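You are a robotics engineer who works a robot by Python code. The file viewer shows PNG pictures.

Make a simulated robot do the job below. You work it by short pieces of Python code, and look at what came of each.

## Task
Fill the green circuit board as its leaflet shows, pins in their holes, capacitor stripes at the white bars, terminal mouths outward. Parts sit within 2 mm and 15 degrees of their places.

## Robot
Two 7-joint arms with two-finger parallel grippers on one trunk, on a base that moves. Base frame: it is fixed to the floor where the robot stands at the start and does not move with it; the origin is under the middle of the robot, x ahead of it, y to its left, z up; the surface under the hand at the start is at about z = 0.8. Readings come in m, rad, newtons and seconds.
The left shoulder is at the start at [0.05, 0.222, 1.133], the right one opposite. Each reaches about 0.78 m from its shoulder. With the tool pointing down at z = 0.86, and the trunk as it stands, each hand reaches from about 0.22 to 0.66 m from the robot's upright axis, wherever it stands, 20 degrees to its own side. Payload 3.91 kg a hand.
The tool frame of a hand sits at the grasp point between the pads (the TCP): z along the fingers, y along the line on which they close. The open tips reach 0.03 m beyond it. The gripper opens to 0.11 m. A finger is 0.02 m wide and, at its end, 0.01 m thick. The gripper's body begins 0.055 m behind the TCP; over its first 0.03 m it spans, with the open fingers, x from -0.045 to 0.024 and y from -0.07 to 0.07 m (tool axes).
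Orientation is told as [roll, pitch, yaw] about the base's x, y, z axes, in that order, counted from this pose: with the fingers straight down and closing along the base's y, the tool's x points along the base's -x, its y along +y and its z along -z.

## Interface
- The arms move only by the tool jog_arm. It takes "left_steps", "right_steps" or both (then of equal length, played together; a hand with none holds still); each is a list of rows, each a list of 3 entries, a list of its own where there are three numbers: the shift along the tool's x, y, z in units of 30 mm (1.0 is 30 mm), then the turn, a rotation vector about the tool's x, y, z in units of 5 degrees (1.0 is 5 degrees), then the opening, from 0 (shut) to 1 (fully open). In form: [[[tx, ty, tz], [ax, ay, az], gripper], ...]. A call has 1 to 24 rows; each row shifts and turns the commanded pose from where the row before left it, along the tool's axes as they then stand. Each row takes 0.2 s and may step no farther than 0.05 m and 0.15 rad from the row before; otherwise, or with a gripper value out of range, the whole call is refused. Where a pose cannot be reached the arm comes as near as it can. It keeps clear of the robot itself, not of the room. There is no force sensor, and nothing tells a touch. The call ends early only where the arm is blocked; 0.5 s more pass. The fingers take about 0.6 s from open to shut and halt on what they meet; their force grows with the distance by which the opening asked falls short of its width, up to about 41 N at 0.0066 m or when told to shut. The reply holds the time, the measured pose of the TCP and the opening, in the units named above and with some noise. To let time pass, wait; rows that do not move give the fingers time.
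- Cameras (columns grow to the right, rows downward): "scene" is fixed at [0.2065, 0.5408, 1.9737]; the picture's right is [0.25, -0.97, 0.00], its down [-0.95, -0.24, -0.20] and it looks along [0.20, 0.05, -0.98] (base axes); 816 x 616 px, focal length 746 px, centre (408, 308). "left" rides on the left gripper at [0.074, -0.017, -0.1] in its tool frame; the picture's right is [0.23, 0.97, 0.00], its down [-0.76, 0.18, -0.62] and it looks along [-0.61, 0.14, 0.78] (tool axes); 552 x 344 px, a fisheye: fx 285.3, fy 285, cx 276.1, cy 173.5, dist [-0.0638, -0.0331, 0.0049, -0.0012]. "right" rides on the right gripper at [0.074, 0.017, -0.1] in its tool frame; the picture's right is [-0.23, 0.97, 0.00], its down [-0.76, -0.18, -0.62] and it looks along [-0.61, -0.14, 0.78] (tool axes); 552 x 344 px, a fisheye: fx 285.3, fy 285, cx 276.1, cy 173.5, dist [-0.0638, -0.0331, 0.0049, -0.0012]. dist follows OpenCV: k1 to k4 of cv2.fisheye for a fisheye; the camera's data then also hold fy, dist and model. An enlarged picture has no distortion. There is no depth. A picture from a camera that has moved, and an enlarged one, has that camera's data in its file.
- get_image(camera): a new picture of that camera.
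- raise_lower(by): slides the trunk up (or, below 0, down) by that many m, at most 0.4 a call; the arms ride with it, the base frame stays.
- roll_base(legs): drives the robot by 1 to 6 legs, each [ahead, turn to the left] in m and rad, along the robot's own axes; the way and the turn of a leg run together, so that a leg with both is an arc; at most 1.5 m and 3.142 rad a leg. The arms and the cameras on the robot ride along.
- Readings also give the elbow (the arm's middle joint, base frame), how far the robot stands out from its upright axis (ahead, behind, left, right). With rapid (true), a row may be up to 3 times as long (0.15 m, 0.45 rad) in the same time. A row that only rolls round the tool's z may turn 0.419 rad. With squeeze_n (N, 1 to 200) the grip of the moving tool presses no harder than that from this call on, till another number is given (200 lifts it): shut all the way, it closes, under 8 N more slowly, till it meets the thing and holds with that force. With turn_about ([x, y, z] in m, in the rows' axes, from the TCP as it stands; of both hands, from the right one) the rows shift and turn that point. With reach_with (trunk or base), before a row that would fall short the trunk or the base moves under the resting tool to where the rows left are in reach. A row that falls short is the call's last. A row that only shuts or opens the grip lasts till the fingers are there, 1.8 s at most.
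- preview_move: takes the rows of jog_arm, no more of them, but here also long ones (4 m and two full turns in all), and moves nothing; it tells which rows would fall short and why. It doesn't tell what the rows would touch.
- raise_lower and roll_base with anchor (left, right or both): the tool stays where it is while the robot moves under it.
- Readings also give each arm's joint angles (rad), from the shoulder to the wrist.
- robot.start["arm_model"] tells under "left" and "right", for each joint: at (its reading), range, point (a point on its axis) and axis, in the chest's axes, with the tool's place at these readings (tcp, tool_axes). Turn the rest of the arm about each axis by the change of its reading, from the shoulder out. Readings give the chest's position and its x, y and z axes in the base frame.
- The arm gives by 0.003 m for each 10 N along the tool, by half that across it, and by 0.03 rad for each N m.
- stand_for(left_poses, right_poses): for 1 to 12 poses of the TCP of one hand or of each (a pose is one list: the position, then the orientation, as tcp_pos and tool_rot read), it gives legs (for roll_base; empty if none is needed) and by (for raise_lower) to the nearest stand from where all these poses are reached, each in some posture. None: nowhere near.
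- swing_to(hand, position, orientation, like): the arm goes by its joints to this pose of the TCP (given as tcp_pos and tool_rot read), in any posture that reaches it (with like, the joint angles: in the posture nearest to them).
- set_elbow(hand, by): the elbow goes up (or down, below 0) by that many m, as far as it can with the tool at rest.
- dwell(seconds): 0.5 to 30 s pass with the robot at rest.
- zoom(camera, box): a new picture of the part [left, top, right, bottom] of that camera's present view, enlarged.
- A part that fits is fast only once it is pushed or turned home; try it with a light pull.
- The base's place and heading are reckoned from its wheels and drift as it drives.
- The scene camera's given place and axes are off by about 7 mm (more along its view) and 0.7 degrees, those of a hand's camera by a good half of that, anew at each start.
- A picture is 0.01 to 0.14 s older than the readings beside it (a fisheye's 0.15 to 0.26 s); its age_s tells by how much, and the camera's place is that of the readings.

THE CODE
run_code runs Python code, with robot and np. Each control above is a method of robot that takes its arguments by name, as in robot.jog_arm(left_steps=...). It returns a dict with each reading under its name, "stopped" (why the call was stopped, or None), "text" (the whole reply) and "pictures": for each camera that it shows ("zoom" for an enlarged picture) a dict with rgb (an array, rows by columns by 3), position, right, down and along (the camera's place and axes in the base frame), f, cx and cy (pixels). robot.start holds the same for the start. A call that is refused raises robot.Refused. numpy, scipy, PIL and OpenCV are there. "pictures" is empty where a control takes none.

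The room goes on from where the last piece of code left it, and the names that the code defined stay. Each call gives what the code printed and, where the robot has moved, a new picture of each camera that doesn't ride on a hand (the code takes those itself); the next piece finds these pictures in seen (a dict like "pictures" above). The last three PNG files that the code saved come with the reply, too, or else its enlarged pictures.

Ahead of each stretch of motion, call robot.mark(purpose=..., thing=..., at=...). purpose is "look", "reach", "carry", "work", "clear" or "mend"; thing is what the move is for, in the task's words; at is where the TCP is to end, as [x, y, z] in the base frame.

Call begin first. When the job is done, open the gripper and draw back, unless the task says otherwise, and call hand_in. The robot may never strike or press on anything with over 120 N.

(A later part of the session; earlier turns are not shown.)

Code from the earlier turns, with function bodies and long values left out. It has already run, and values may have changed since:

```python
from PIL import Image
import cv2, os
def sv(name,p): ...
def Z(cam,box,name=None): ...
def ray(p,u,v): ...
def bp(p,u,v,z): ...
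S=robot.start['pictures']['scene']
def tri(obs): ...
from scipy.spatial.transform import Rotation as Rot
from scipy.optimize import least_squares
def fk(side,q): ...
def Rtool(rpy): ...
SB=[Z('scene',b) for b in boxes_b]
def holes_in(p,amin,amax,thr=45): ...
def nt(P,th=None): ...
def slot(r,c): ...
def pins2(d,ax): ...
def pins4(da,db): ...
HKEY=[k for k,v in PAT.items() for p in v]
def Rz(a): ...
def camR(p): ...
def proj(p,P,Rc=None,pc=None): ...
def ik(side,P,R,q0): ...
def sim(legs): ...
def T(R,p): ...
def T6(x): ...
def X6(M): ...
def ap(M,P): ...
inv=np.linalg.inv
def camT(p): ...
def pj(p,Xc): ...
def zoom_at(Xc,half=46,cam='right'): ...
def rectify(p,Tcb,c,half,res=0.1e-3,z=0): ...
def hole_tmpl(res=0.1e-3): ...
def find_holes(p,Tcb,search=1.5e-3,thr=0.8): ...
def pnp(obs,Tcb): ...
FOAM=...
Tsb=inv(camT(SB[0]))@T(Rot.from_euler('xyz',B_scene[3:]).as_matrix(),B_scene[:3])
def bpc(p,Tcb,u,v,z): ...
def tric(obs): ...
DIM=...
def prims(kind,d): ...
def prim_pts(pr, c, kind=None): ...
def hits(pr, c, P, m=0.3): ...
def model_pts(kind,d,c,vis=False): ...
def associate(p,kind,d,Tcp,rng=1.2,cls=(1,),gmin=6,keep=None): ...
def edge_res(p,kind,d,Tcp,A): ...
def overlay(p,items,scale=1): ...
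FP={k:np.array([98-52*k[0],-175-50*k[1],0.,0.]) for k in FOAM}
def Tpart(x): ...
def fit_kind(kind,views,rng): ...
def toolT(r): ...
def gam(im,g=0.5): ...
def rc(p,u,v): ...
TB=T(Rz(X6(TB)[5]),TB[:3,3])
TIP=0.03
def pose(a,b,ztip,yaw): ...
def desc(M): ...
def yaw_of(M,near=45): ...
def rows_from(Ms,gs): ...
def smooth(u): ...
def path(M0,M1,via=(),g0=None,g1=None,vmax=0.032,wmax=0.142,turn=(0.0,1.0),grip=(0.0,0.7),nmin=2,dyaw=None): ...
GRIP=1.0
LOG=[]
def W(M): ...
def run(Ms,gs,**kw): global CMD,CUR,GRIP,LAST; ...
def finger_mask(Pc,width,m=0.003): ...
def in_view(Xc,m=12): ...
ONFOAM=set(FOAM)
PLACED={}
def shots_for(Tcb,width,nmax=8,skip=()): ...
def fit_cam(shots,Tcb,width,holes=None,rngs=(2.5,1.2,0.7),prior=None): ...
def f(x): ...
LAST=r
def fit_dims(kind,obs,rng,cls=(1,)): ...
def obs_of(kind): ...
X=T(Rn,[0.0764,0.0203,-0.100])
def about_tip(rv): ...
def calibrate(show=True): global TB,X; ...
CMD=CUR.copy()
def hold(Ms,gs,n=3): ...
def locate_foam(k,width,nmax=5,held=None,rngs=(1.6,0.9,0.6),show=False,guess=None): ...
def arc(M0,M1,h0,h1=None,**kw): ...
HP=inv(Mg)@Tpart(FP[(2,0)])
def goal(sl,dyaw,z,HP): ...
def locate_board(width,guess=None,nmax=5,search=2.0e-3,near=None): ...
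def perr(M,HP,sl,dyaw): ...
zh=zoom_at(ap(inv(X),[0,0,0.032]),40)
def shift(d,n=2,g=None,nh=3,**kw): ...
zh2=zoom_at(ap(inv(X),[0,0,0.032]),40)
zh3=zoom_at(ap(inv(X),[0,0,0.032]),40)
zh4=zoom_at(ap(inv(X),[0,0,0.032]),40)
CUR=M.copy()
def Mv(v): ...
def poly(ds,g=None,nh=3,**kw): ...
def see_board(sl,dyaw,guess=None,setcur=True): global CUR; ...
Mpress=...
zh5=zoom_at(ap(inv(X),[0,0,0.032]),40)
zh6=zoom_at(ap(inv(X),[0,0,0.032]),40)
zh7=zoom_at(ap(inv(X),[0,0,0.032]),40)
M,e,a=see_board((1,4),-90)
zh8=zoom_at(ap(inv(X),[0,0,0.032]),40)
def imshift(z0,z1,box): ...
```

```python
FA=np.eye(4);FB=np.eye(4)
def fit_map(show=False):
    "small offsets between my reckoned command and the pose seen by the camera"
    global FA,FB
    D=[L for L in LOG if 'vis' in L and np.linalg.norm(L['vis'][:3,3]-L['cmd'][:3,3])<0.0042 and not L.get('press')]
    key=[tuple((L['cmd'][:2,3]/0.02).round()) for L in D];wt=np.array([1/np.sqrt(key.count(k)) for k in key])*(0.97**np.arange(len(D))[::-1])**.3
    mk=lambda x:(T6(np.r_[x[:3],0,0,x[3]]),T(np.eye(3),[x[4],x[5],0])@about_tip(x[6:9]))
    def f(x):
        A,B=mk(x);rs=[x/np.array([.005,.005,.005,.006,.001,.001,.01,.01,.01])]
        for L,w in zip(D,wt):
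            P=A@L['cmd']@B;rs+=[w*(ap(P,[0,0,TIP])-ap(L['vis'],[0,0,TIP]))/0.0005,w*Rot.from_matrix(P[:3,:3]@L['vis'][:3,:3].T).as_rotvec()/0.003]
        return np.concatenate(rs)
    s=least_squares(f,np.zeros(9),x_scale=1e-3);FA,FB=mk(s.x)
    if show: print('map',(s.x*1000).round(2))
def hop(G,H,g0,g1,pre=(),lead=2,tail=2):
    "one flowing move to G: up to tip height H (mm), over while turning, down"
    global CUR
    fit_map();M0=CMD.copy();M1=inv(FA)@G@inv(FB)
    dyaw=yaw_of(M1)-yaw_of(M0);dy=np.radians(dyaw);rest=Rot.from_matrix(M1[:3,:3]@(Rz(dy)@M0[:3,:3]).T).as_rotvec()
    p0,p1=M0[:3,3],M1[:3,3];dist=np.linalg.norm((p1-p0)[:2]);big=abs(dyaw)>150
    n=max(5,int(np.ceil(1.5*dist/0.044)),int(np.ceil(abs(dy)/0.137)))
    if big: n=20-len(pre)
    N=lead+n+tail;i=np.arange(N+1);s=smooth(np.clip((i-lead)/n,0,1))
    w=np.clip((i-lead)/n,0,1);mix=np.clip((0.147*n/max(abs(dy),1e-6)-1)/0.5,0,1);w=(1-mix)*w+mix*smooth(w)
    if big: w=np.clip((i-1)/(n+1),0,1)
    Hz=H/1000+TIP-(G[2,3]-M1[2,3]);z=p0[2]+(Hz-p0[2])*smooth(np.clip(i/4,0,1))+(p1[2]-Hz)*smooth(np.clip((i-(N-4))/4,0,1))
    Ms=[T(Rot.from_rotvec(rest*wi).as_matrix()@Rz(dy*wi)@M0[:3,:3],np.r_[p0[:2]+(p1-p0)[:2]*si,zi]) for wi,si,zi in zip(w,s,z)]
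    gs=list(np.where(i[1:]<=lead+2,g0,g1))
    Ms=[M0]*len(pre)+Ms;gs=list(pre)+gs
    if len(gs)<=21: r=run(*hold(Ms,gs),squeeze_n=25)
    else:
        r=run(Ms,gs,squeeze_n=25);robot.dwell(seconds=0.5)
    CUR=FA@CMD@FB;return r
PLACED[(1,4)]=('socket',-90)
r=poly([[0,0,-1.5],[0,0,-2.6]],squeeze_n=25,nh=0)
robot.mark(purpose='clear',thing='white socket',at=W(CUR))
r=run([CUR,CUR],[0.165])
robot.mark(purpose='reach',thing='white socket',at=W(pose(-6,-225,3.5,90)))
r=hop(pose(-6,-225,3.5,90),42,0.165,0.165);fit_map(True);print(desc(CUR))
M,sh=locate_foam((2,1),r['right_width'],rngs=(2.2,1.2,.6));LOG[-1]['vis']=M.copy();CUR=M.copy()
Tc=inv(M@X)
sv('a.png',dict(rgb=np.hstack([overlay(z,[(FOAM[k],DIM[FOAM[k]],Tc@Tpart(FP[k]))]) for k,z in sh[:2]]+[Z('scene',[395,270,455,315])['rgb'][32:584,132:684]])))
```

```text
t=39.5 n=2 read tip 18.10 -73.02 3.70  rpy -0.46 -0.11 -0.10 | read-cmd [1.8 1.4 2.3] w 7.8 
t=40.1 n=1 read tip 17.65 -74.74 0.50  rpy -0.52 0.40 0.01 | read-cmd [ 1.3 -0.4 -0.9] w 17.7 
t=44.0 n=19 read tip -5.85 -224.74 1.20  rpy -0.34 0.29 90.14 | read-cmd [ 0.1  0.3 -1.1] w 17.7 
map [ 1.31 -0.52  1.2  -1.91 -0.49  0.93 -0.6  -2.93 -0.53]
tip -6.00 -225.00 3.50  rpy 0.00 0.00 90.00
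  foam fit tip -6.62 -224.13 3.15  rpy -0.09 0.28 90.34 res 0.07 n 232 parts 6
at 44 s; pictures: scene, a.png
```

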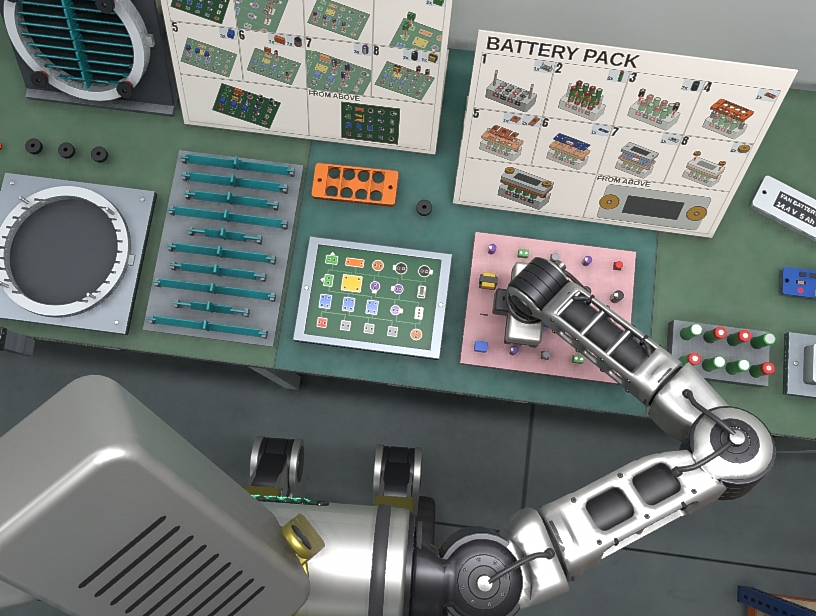

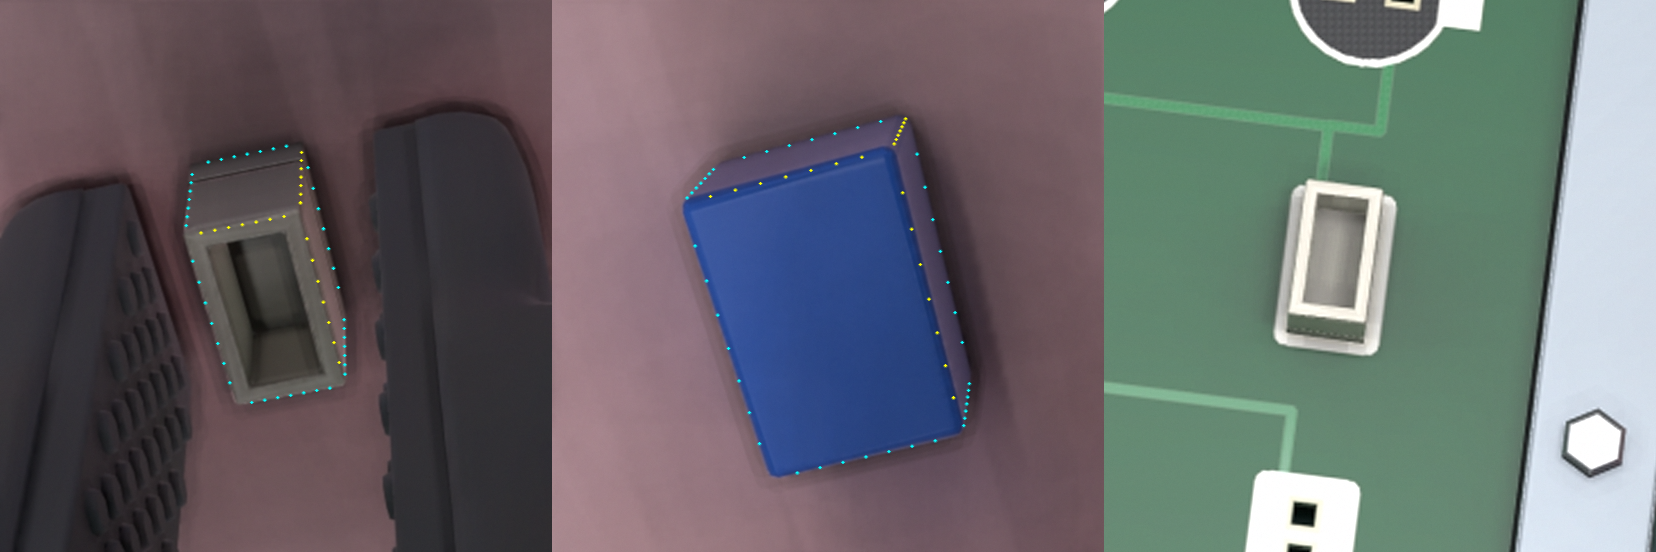

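```python
ROUND=('purple','black','coil','button')
ST={}
def grasp(k):
    "close on the part at foam place k; CUR must be the measured pose"
    global HP,CUR
    kind=FOAM[k];H0=inv(CUR)@Tpart(FP[k]);ey=H0[1,3]*1000
    if abs(ey)>0.9:
        d=CUR[:3,1]*ey;poly([[d[0],d[1],0]],nh=2)
        M,sh=locate_foam(k,LAST['right_width'],rngs=(1.2,.6));LOG[-1]['vis']=M.copy();CUR=M.copy();H0=inv(CUR)@Tpart(FP[k])
    r=run([CUR,CUR],[0.0],squeeze_n=25)
    H0[1,3]=0
    # the pads square the part up about the tool's x and, for flat sides, about z
    Rr=np.round(H0[:3,:3]);e=Rot.from_matrix(H0[:3,:3]@Rr.T).as_rotvec();e[0]=0
    if kind not in ROUND: e[2]=0
    H0[:3,:3]=Rot.from_rotvec(e).as_matrix()@Rr;HP=H0;ONFOAM.discard(k);ST.update(kind=kind,k=k,HP0=H0.copy())
    print('  in hand',(HP[:3,3]*1000).round(2))
def inhand(rngs=(1.0,0.5),update=True,free=(0,1),cls=(1,)):
    "where the held part's outline lies against where I expect it"
    global HP
    kind=ST['kind'];w=LAST['right_width'];z=zoom_at(ap(inv(X),ap(HP,[0,0,DIM[kind][-1]/2000])),46 if kind in('orange','trafo','black') else 40);H=HP.copy()
    for rng in rngs:
        Tcp=inv(X)@H;A=associate(z,kind,DIM[kind],Tcp,rng,gmin=2,cls=cls,keep=lambda P:~finger_mask(ap(Tcp,P/1000)*0.985,w+0.0015,0.0003))
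        def mk(x):
            d=np.zeros(3);d[list(free)]=x;return T(np.eye(3),d/1000)@H
        f=lambda x:np.r_[edge_res(z,kind,DIM[kind],inv(X)@mk(x),A),((mk(x)[:3,3]-HP[:3,3])*1000)*[.15,1.0,.15]]
        s=least_squares(f,np.zeros(len(free)),loss='soft_l1',f_scale=0.1);H=mk(s.x)
    print('  in-hand fit: shift',((H[:3,3]-HP[:3,3])*1000).round(2),'res %.2f n %d'%(np.median(abs(s.fun)),len(s.fun)-3))
    if update: HP=H
    return z
def carry(sl,dyaw,name,H=48,z=7.5):
    robot.mark(purpose='carry',thing=name,at=W(goal(sl,dyaw,0,HP)));ST.update(sl=sl,dyaw=dyaw,name=name)
    hop(goal(sl,dyaw,z,HP),H,0,0)
    zz=inhand();M,e,a=see_board(sl,dyaw);ST['z']=zz
    return np.hstack([gam(zz['rgb'],.7),overlay(zz,[(ST['kind'],DIM[ST['kind']],inv(X)@HP)])])
grasp((2,1))
im=carry((2,4),-90,'white socket',H=42);Image.fromarray(im).save('a.png')
```

```text
t=45.0 n=1 read tip -5.68 -224.65 1.40  rpy -0.46 0.29 90.19 | read-cmd [ 0.3  0.3 -0.9] w 8.0 
  in hand [ 0.86  0.   33.16]
t=48.9 n=19 read tip -16.91 -74.75 9.20  rpy -0.06 0.29 0.13 | read-cmd [ 0.9 -0.2 -0.4] w 8.0 
  in-hand fit: shift [0.41 0.05 0.  ] res 0.10 n 25
  board fit tip -16.52 -74.03 10.34  rpy 0.05 0.22 -0.04 res 0.031 holes 38 shots 5
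  PART off a -0.80 b 0.02 z 7.19  tilt 0.05 -0.07 yaw -0.04
at 49 s; pictures: scene, a.png
```

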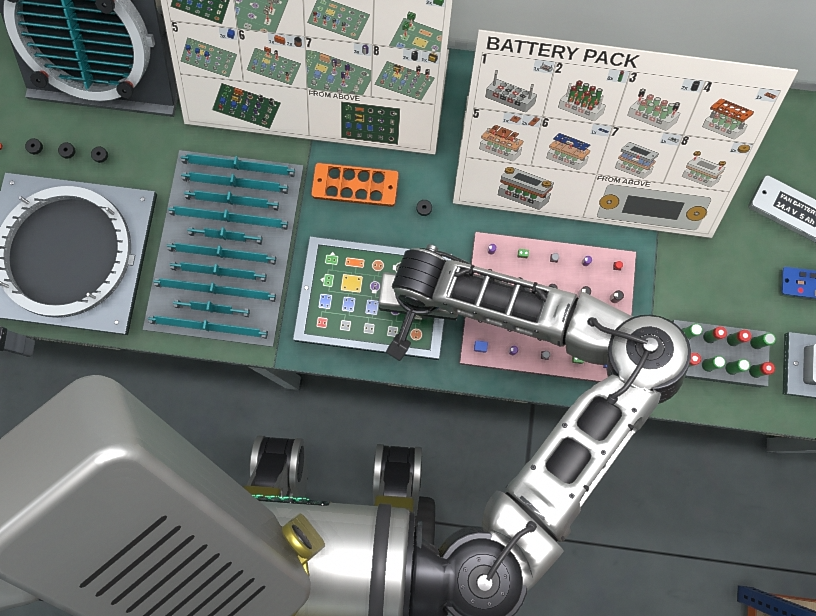

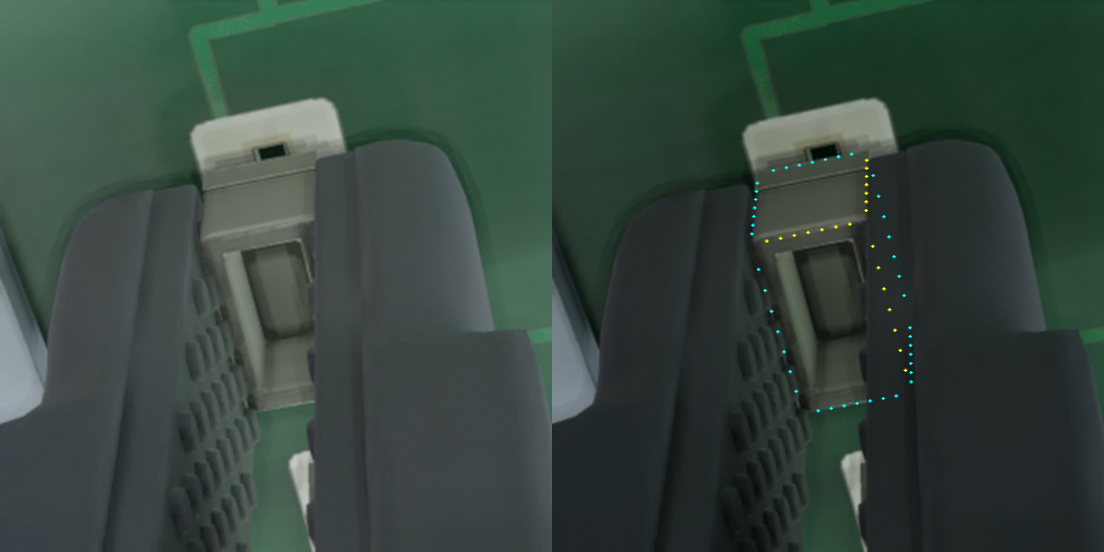

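```python
def enter(e,zt=1.8,gain=1.0):
    d=-np.array(e[:2])*gain;dz=zt-e[2]
    poly([[d[0]*.8,d[1]*.8,dz*.2],[d[0],d[1],dz*.55],[d[0],d[1],dz]])
    M,e,a=see_board(ST['sl'],ST['dyaw']);return e
def now_err(): return (CUR@HP)[:3,3]*1000-[*slot(*ST['sl']),0]
e=enter(now_err(),gain=0.8)
zz=inhand(update=False)
Image.fromarray(np.hstack([gam(zz['rgb'],.7),overlay(zz,[(ST['kind'],DIM[ST['kind']],inv(X)@HP)])])).save('a.png')
```

```text
t=50.2 n=6 read tip -17.10 -74.63 3.00  rpy -0.06 0.29 0.13 | read-cmd [ 0.  -0.1 -1.2] w 8.0 
  board fit tip -16.35 -74.19 4.91  rpy 0.07 0.19 -0.04 res 0.029 holes 39 shots 5
  PART off a -0.63 b -0.13 z 1.76  tilt 0.07 -0.09 yaw -0.04
  in-hand fit: shift [0.11 0.04 0.  ] res 0.12 n 25
at 50 s; pictures: scene, a.png
```

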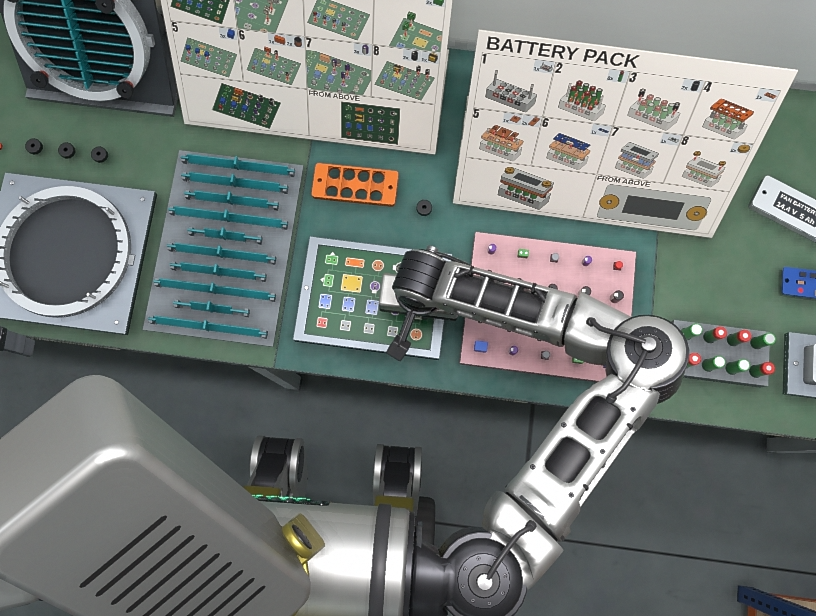

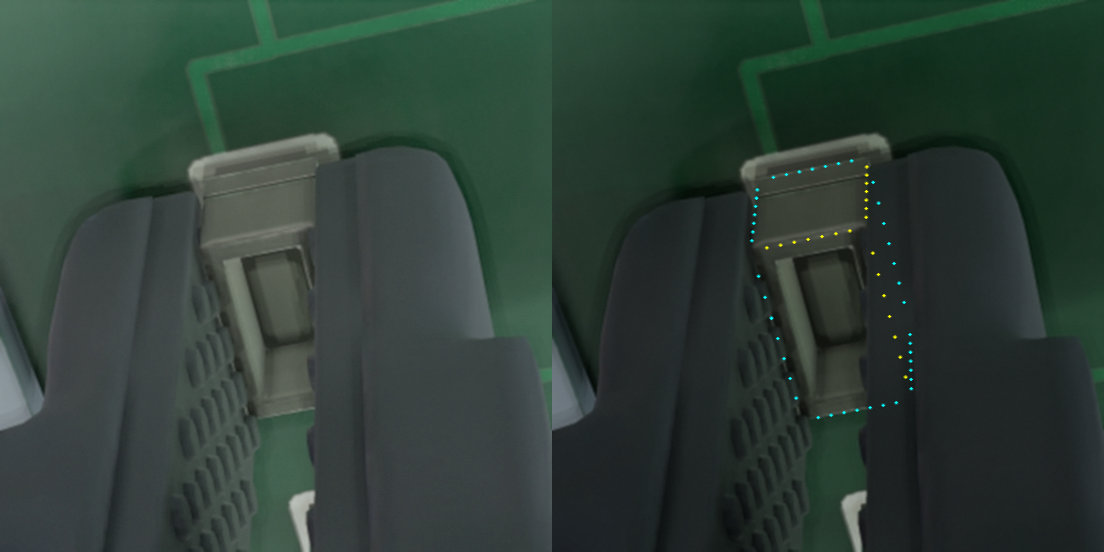

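```python
def seat(e,press=3.0):
    global CUR
    robot.mark(purpose='work',thing=ST['name'],at=W(goal(ST['sl'],ST['dyaw'],0,HP)))
    d=-np.array(e[:2])*0.5;d=np.where(abs(d)>0.15,d,0)
    poly([[*d,-e[2]],[*d,-e[2]-press],[*d,-e[2]-press],[*d,-e[2]-0.9]],nh=2)
    M,e,a=see_board(ST['sl'],ST['dyaw'],guess=goal(ST['sl'],ST['dyaw'],0,HP),setcur=False);LOG[-1]['press']=True
    return e
def release(extra=9):
    PLACED[ST['sl']]=(ST['kind'],ST['dyaw'])
    robot.mark(purpose='clear',thing=ST['name'],at=W(CUR))
    g=(LAST['right_width']*1000+extra)/110;run([CUR,CUR],[g]);return g
def reach(k,yaw,name,width,H=45,ztip=3.2):
    global CUR
    G=pose(*FP[k][:2],ztip,yaw);robot.mark(purpose='reach',thing=name,at=W(G))
    r=hop(G,H,GRIP,(width+9)/110)
    M,sh=locate_foam(k,r['right_width'],rngs=(2.2,1.2,.6));LOG[-1]['vis']=M.copy();CUR=M.copy();Tc=inv(M@X);ST['sh']=sh
    return overlay(sh[0][1],[(FOAM[k],DIM[FOAM[k]],Tc@Tpart(FP[k]))])
def scene_part(sl):
    u,v=pj(S,ap(Tsb,[*slot(*sl)/1000,0.008]))[0]
    return Z('scene',[int(u-34),int(v-26),int(u+34),int(v+26)])['rgb'][32:584,132:684]
def show(*ims): Image.fromarray(np.hstack(ims)).save('a.png')
print([ (bpc(S,Tsb,u,v,0.06)*1000).round() for u,v in[(695,331),(694,360)]])
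e=seat(e)
if abs(e[2])<0.9:
    release();im=reach((0,4),0,'red button',12,ztip=2.8);show(im,scene_part((2,4)))
```

```text
[array([  -2., -481.,   60.]), array([ -46., -482.,   60.])]
t=51.5 n=6 read tip -15.05 -73.34 1.70  rpy -0.06 0.29 0.13 | read-cmd [1.8 1.2 0.2] w 8.0 
  board fit tip -15.66 -73.26 3.33  rpy 0.07 0.22 -0.04 res 0.037 holes 39 shots 5
  PART off a 0.06 b 0.80 z 0.18  tilt 0.07 -0.06 yaw -0.04
t=52.3 n=1 read tip -15.05 -73.34 1.70  rpy -0.06 0.29 0.13 | read-cmd [1.8 1.2 0.2] w 17.0 
t=56.0 n=18 read tip 98.14 -376.58 1.00  rpy -0.29 -0.23 0.07 | read-cmd [ 0.7 -1.4 -0.8] w 20.9 
  foam fit tip 97.19 -376.33 2.76  rpy -0.07 -0.41 0.02 res 0.09 n 252 parts 6
at 56 s; pictures: scene, a.png
```

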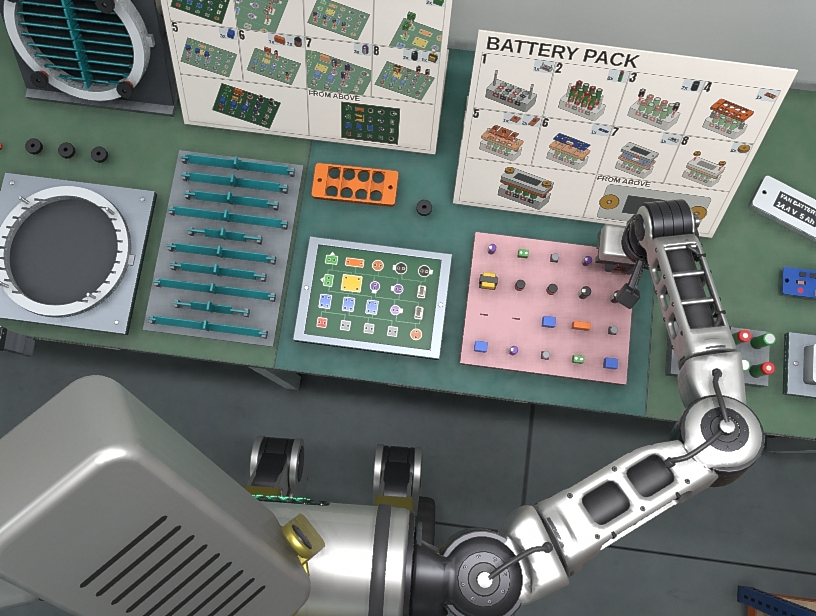

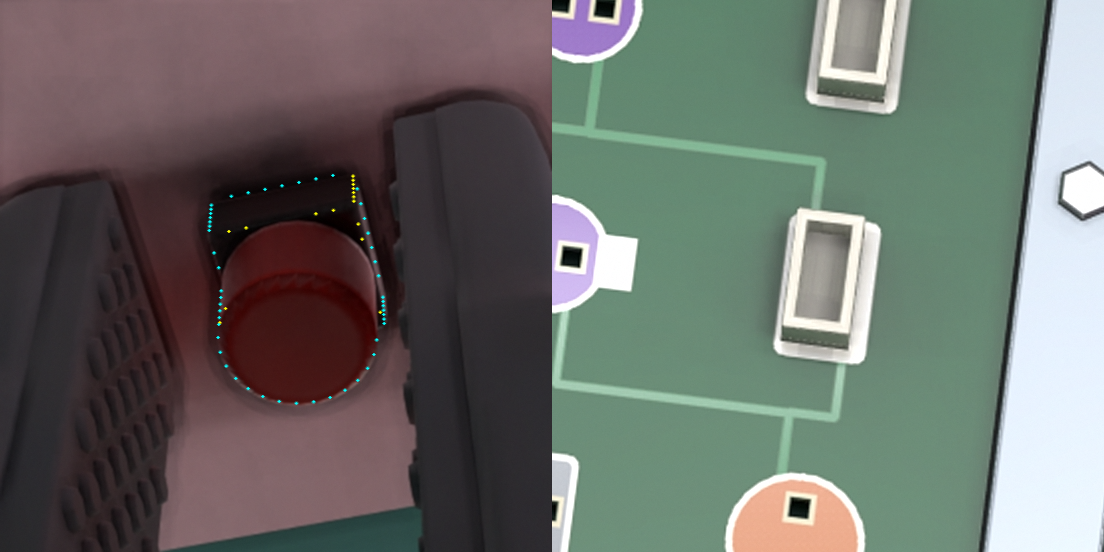

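```python
def grasp(k):
    global HP,CUR
    kind=FOAM[k];ey=(inv(CUR)@Tpart(FP[k]))[1,3]*1000
    if abs(ey)>0.9:
        d=CUR[:3,1]*ey;r=run([CUR,T(CUR[:3,:3],CUR[:3,3]+np.r_[d[:2],0]/1000),T(CUR[:3,:3],CUR[:3,3]+np.r_[d[:2],0]/1000),T(CUR[:3,:3],CUR[:3,3]+np.r_[d[:2],0]/1000)],[GRIP,GRIP,0.0],squeeze_n=25)
    else: r=run([CUR,CUR],[0.0],squeeze_n=25)
    M,sh=locate_foam(k,r['right_width'],rngs=(1.4,.8,.5));CUR=M.copy();LOG[-1]['vis']=M.copy()
    H0=inv(CUR)@Tpart(FP[k]);H0[1,3]=0
    Rr=np.round(H0[:3,:3]);e=Rot.from_matrix(H0[:3,:3]@Rr.T).as_rotvec();e[0]=0
    if kind not in ROUND: e[2]=0
    H0[:3,:3]=Rot.from_rotvec(e).as_matrix()@Rr;HP=H0;ONFOAM.discard(k);ST.update(kind=kind,k=k,HP0=H0.copy(),zg=sh[0][1])
    print('  in hand',(HP[:3,3]*1000).round(2))
grasp((0,4))
im=carry((3,0),0,'red button',H=48);show(im,Z('scene',[598,250,638,280])['rgb'][32:584,132:684])
```

```text
t=57.2 n=3 read tip 98.75 -373.62 3.50  rpy -0.29 -0.23 0.07 | read-cmd [1.3 0.2 1.7] w 11.2 
  foam fit tip 96.98 -373.98 3.57  rpy 0.03 -0.41 0.04 res 0.09 n 221 parts 6
  in hand [-1.    0.   33.58]
t=62.1 n=24 read tip -53.54 73.86 8.20  rpy -0.29 -0.23 0.07 | read-cmd [ 0.6  0.4 -1.8] w 11.2 
  in-hand fit: shift [-0.26 -0.09  0.  ] res 0.15 n 32
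  board fit tip -51.81 74.82 9.20  rpy 0.04 -0.28 -0.09 res 0.012 holes 17 shots 3
  PART off a 0.47 b 0.73 z 5.63  tilt 0.04 0.13 yaw -0.13
at 62 s; pictures: scene, a.png
```

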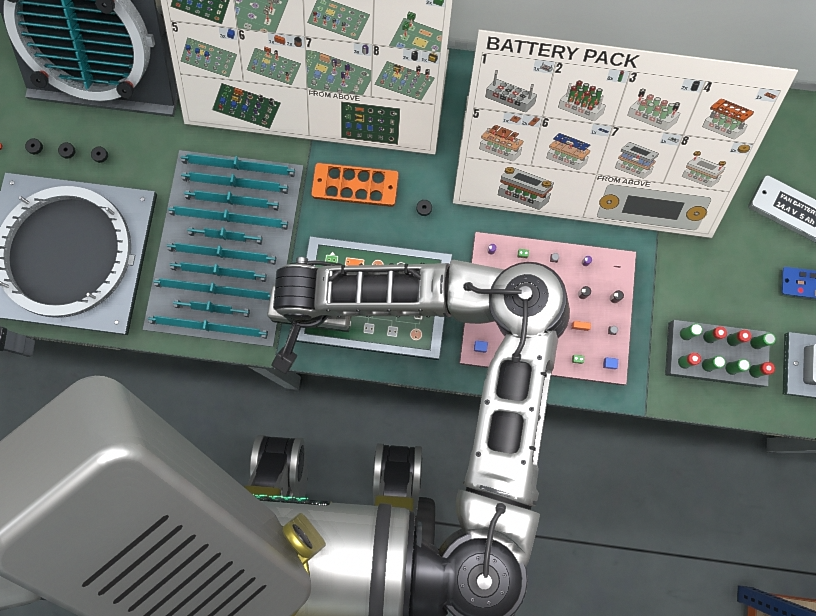

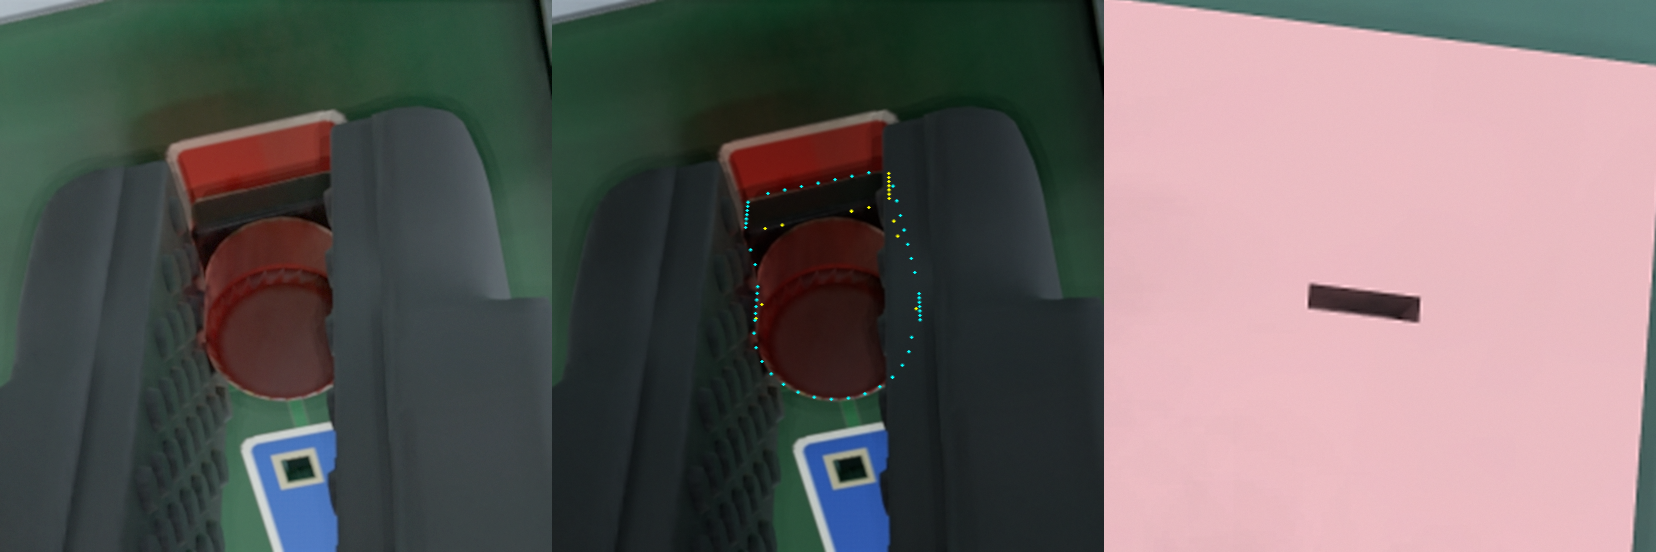

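```python
e=enter(now_err(),gain=0.9)
if e[2]<2.7:
    robot.mark(purpose='work',thing='red button',at=W(goal((3,0),0,0,HP)))
    z=e[2];poly([[0,0,-z],[0,0,-z-3],[0,0,-z-6],[0,0,-z-6],[0,0,-z-2]],nh=2)
    Mp,e1,a=see_board((3,0),0,guess=goal((3,0),0,0,HP),setcur=False);LOG[-1]['press']=True
    z1=inhand(update=False)
    poly([[0,0,2],[0,0,3.2+e1[2]]],squeeze_n=1)
    M,e,a=see_board((3,0),0);z2=inhand(update=False)
    show(gam(z1['rgb'],.7),gam(z2['rgb'],.7))
```

```text
t=63.4 n=6 read tip -54.22 74.13 5.60  rpy -0.29 -0.23 0.07 | read-cmd [ 0.4  1.4 -0.6] w 11.4 
  board fit tip -52.46 74.58 5.78  rpy 0.03 -0.35 -0.05 res 0.022 holes 17 shots 3
  PART off a -0.17 b 0.49 z 2.21  tilt 0.03 0.06 yaw -0.09
t=64.9 n=7 read tip -53.75 73.78 1.80  rpy -0.29 -0.23 0.07 | read-cmd [ 0.9  1.  -0.2] w 11.4 
  board fit tip -51.92 74.60 2.80  rpy 0.01 -0.30 -0.06 res 0.014 holes 15 shots 3
  PART off a 0.36 b 0.52 z -0.77  tilt 0.01 0.11 yaw -0.10
  in-hand fit: shift [ 0.51 -0.06  0.  ] res 0.22 n 33
t=66.0 n=5 read tip -53.35 74.00 3.00  rpy 0.00 -0.40 0.01 | read-cmd [ 1.3  1.2 -1.4] w 11.8 
  board fit tip -51.99 74.69 4.30  rpy 0.11 -0.60 -0.08 res 0.021 holes 16 shots 3
  PART off a 0.31 b 0.61 z 0.73  tilt 0.11 -0.19 yaw -0.12
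  in-hand fit: shift [-0.04 -0.06  0.  ] res 0.08 n 33
at 66 s; pictures: scene, a.png
```

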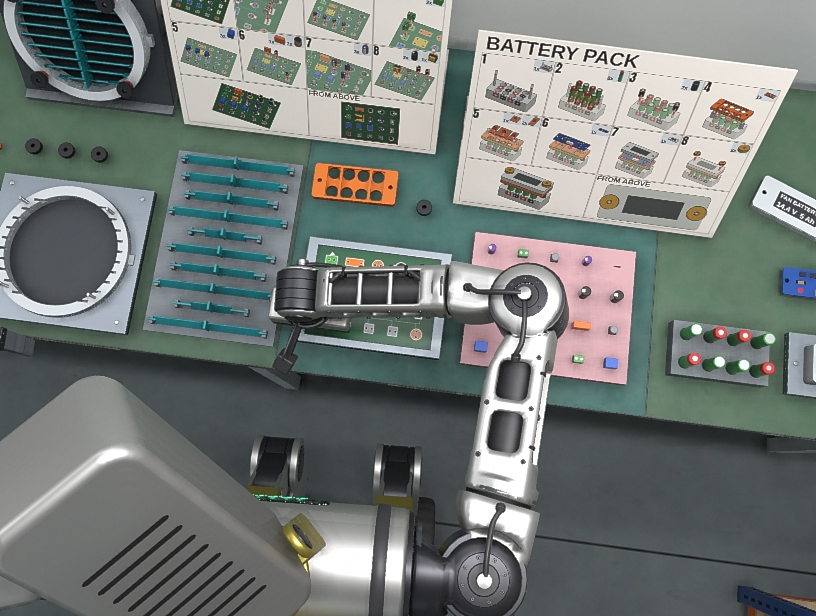

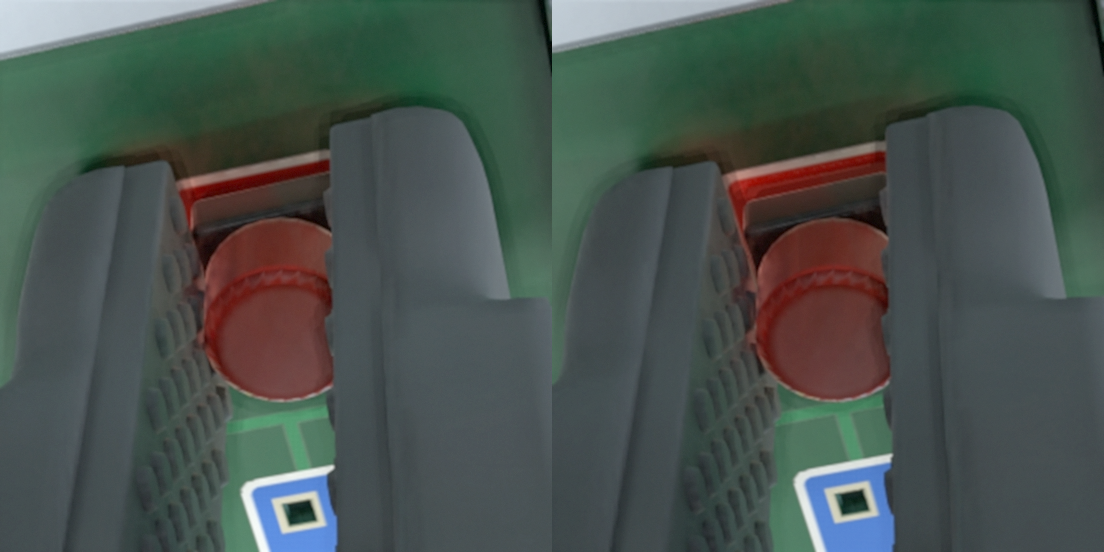

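```python
robot.mark(purpose='work',thing='red button',at=W(goal((3,0),0,0,HP)))
poly([[0,0,0],[-0.1,-0.3,-1.5],[-0.1,-0.3,-3.5],[-0.1,-0.3,-2.2]],squeeze_n=25,nh=0)
release()
# reference picture of the bare board, 0.1 mm a pixel
REF=rectify(SB[0],Tsb,[0,0],0.1).astype(np.float32)
g_=REF.mean(2);mask=np.zeros(g_.shape,np.uint8);mask[1000-690:1000+690,1000-940:1000+940]=255
SZ={'term':(7,10),'orange':(7,15),'coil':(9.5,9.5),'black':(10,10),'trafo':(13,16),'purple':(8,8),'socket':(6.5,10),'relay':(9.5,11.5),'button':(8,8)}
SLOT={(0,0):('term',180),(0,1):('orange',0),(0,2):('coil',0),(0,3):('black',0),(0,4):('black',180),(1,0):('term',-90),(1,1):('trafo',0),(1,2):('purple',90),(1,3):('purple',0),(1,4):('socket',-90),
(2,0):('relay',-90),(2,1):('relay',-90),(2,2):('relay',-90),(2,3):('purple',180),(2,4):('socket',-90),(3,0):('button',0),(3,1):('button',0),(3,2):('button',0),(3,3):('button',0),(3,4):('coil',-90)}
for sl,(kd,dy) in SLOT.items():
    ha,hb=SZ[kd][::-1] if dy%180 else SZ[kd];a,b=slot(*sl);mask[int(1000-(a+ha+1.2)*10):int(1000-(a-ha-1.2)*10),int(1000-(b+hb+1.2)*10):int(1000-(b-hb-1.2)*10)]=0
cs=cv2.goodFeaturesToTrack(cv2.GaussianBlur(np.log(g_+5),(0,0),3),120,0.012,28,mask=mask,blockSize=15).reshape(-1,2).astype(int)
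LM=np.array([[(1000-v)*1e-4,(1000-u)*1e-4,0] for u,v in cs]);LT=[g_[v-18:v+19,u-18:u+19].copy() for u,v in cs]
im=REF.astype(np.uint8).copy()
for u,v in cs: cv2.circle(im,(int(u),int(v)),18,(255,0,0),3)
print(len(LM));Image.fromarray(im[250:1750]).resize((1000,750)).save('b.png')
im=reach((0,2),0,'grey button',12,ztip=2.8);show(im,scene_part((3,0)))
```

```text
t=67.1 n=4 read tip -54.45 75.87 2.60  rpy -0.11 -0.40 0.01 | read-cmd [0.3 3.4 0.4] w 11.6 
t=67.7 n=1 read tip -54.65 75.89 2.60  rpy -0.11 -0.40 0.01 | read-cmd [0.1 3.4 0.4] w 20.1 
45
t=71.8 n=20 read tip 99.06 -273.07 1.80  rpy -0.06 -0.23 0.13 | read-cmd [ 1.2  1.8 -0.2] w 20.1 
  foam fit tip 98.23 -273.87 3.17  rpy 0.09 -0.54 0.15 res 0.10 n 249 parts 6
at 72 s; pictures: scene, b.png, a.png
```

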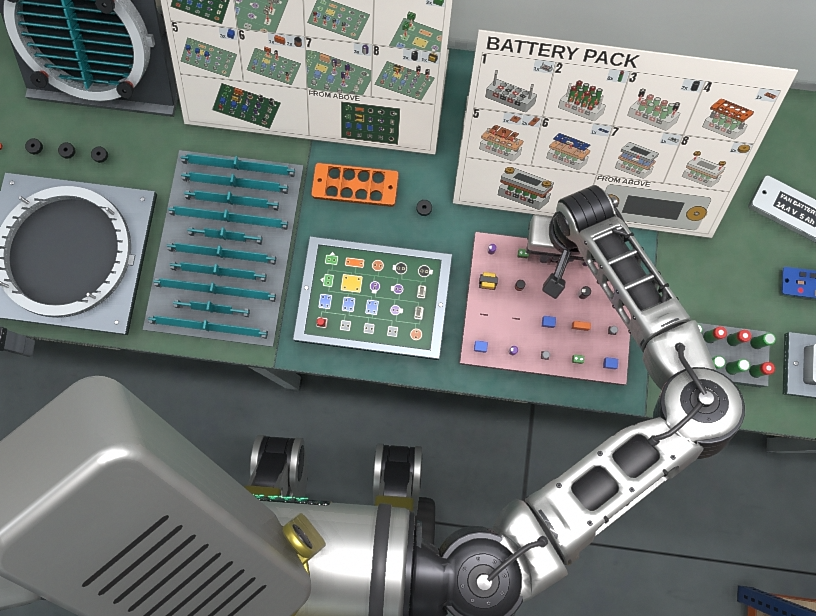

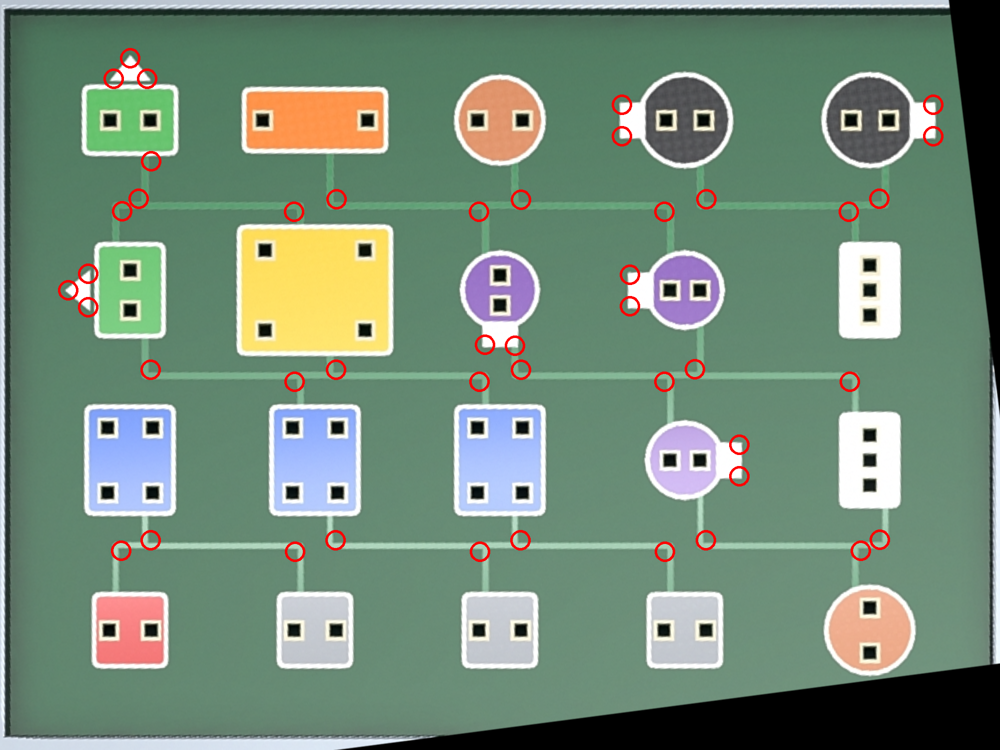

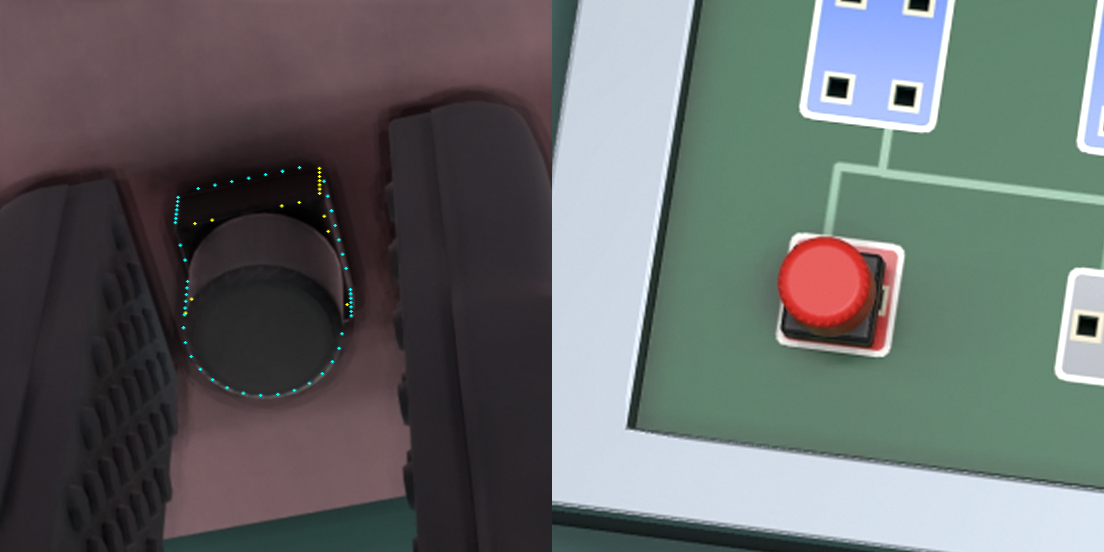

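```python
def scene_shot(sl):
    u,v=pj(S,ap(Tsb,[*slot(*sl)/1000,0.008]))[0]
    return Z('scene',[int(u-34),int(v-26),int(u+34),int(v+26)])
def fit_placed(sl,views,free=(0,1,5),rngs=(1.6,0.9,0.5),x0=None,cls=(1,),kind=None):
    kd,dy=SLOT[sl];P0=Tpart([*slot(*sl),0,np.radians(dy)]);x=np.zeros(6) if x0 is None else np.array(x0,float);free=list(free)
    def mk(x): return T(Rot.from_rotvec(np.radians(x[3:])).as_matrix()@P0[:3,:3],P0[:3,3]+x[:3]/1000)
    for rng in rngs:
        As=[(p,Tc,associate(p,kd,DIM[kd],Tc@mk(x),rng,gmin=3,cls=cls)) for p,Tc in views]
        def f(y):
            xx=x.copy();xx[free]=y;return np.concatenate([edge_res(p,kd,DIM[kd],Tc@mk(xx),A) for p,Tc,A in As]+[0.02*y])
        s=least_squares(f,x[free],loss='soft_l1',f_scale=0.08);x[free]=s.x
    return x,mk(x),np.median(abs(s.fun))
zr=scene_shot((3,0));x,Pp,res=fit_placed((3,0),[(zr,Tsb)],x0=[0,1,0,0,0,0]);print(x,res)
im0=overlay(zr,[('button',DIM['button'],Tsb@Pp)],2)[616-276:616+276,816-276:816+276]
pl=robot.get_image(camera='left')['pictures']['left']
Tl=inv(camT(pl))@TB;zl=zoom_at(ap(Tl,[*slot(3,0)/1000,0]),24,'left');print(zl['f'])
for L in LOG[-8:]: print(desc(L['cmd']),'|',desc(inv(TB)@toolT(L['r'])),L['r']['right_joint angles'],L['r']['chest position'])
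show(im0,zl['rgb'])
```

```text
[-0.9536  0.3751  0.      0.      0.     -0.0507] 0.06077933038644727
895.3
tip 97.48 -373.84 1.83  rpy -0.02 0.09 -0.03 | tip 98.75 -373.62 3.50  rpy -0.29 -0.23 0.07 [1.52, 1.082, -1.827, 1.272, 1.634, -1.271, 0.25] [0.0386, 0.6724, 1.1357]
tip -54.19 73.45 10.01  rpy -0.01 -0.23 0.01 | tip -53.54 73.86 8.20  rpy -0.29 -0.23 0.07 [1.553, 0.213, -1.84, 1.791, 1.489, -1.312, 1.656] [0.0387, 0.6716, 1.131]
tip -54.61 72.78 6.18  rpy -0.01 -0.23 0.01 | tip -54.22 74.13 5.60  rpy -0.29 -0.23 0.07 [1.548, 0.213, -1.845, 1.791, 1.48, -1.309, 1.658] [0.0387, 0.6716, 1.131]
tip -54.62 72.78 1.97  rpy -0.01 -0.23 0.01 | tip -53.75 73.78 1.80  rpy -0.29 -0.23 0.07 [1.539, 0.213, -1.847, 1.785, 1.473, -1.306, 1.655] [0.0386, 0.6715, 1.1309]
tip -54.61 72.78 4.40  rpy -0.01 -0.23 0.01 | tip -53.35 74.00 3.00  rpy 0.00 -0.40 0.01 [1.543, 0.213, -1.843, 1.791, 1.473, -1.309, 1.658] [0.0387, 0.6716, 1.131]
tip -54.73 72.48 2.20  rpy -0.01 -0.23 0.01 | tip -54.45 75.87 2.60  rpy -0.11 -0.40 0.01 [1.539, 0.213, -1.845, 1.792, 1.468, -1.307, 1.662] [0.0388, 0.6716, 1.1309]
tip -54.73 72.48 2.20  rpy -0.01 -0.23 0.01 | tip -54.65 75.89 2.60  rpy -0.11 -0.40 0.01 [1.539, 0.213, -1.845, 1.792, 1.468, -1.307, 1.662] [0.0387, 0.6716, 1.131]
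tip 97.90 -274.92 2.03  rpy -0.03 0.18 -0.01 | tip 99.06 -273.07 1.80  rpy -0.06 -0.23 0.13 [1.566, 0.963, -1.871, 1.45, 1.602, -1.264, 0.546] [0.0387, 0.6716, 1.1307]
at 72 s; pictures: a.png
```

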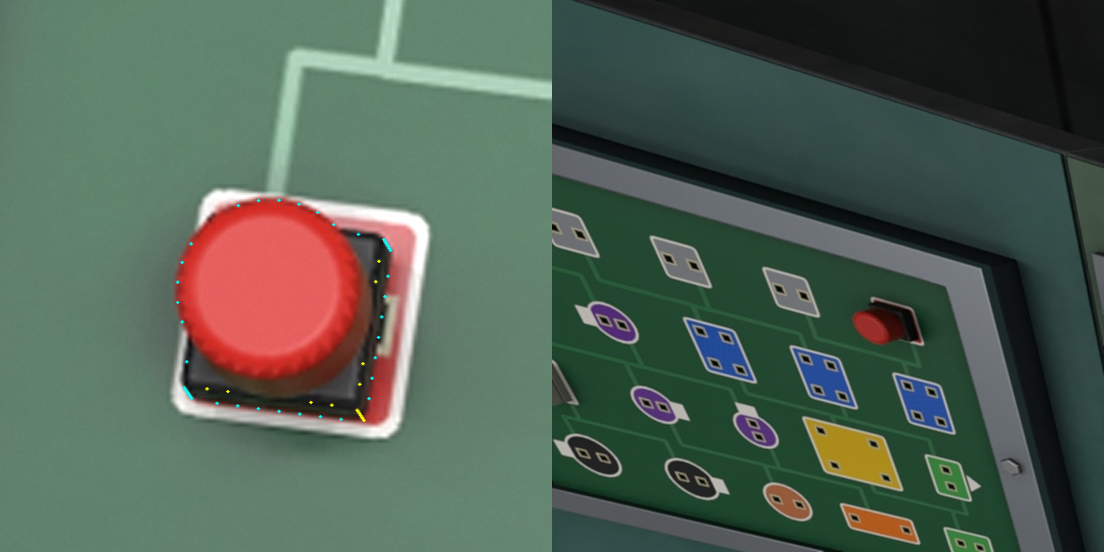

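```python
def free_holes(obs): return obs[np.array([HKEY[int(i)] not in PLACED for i in obs[:,0]],bool)]
zls=[zoom_at(ap(Tl,[a,b,0]),16,'left') for a in(-.03,.03) for b in(-.045,.045)];print([z['f'] for z in zls])
for sr in(9e-3,3e-3,1e-3):
    if sr>5e-3:
        # coarse start: match the whole picture of the board
        im=rectify(zl,Tl,[0,0.03],0.06,0.2e-3).astype(np.float32).mean(2);ref=rectify(SB[0],Tsb,[0,0.03],0.04,0.2e-3).astype(np.float32).mean(2)
        m=cv2.matchTemplate(im,ref,cv2.TM_CCOEFF_NORMED);j,k=np.unravel_index(m.argmax(),m.shape);print(j,k,m.max())
        Tl=Tl@T(np.eye(3),[-(j-100)*2e-4,-(k-100)*2e-4,0]);continue
    ob=free_holes(np.vstack([find_holes(z,Tl,sr,0.8) for z in zls]));Tl,res=pnp(ob,Tl);print(len(ob),res.std())
print(inv(Tl)[:3,3])
def check(sl,x0=None,img=True):
    zr=scene_shot(sl);zl=zoom_at(ap(Tl,[*slot(*sl)/1000,0.008]),12,'left')
    x,Pp,res=fit_placed(sl,[(zr,Tsb)],x0=x0)
    x2,Pp,res=fit_placed(sl,[(zr,Tsb),(zl,Tl)],free=(0,1,2,5),x0=x,rngs=(1.2,0.7))
    print('  seat',sl,SLOT[sl][0],'a %.2f b %.2f z %.2f yaw %.1f res %.2f'%(x2[0],x2[1],x2[2],x2[5],res))
    it=lambda Tc:[(SLOT[sl][0],DIM[SLOT[sl][0]],Tc@Pp)]
    a=overlay(zr,it(Tsb))[308-138:308+138,408-138:408+138];u,v=pj(zl,ap(Tl@Pp,[0,0,.008]))[0]
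    b=cv2.getRectSubPix(overlay(zl,it(Tl),2),(276,276),(2*u,2*v))
    return np.vstack([a,b])
show(check((3,0),[-.9,.6,0,0,0,0]),check((1,4)),check((2,4)))
```

```text
[825.6, 1301.1, 1026.6, 1534.1]
99 110 0.89428794
105 0.04751684450540815
105 0.04743052700994315
[-0.2446  0.4183  0.3952]
  seat (3, 0) button a -0.67 b 0.59 z -0.53 yaw -0.5 res 0.06
  seat (1, 4) socket a -0.08 b 0.29 z -0.25 yaw -0.2 res 0.10
  seat (2, 4) socket a 0.78 b -0.23 z -1.05 yaw -9.3 res 0.24
at 72 s; pictures: a.png
```

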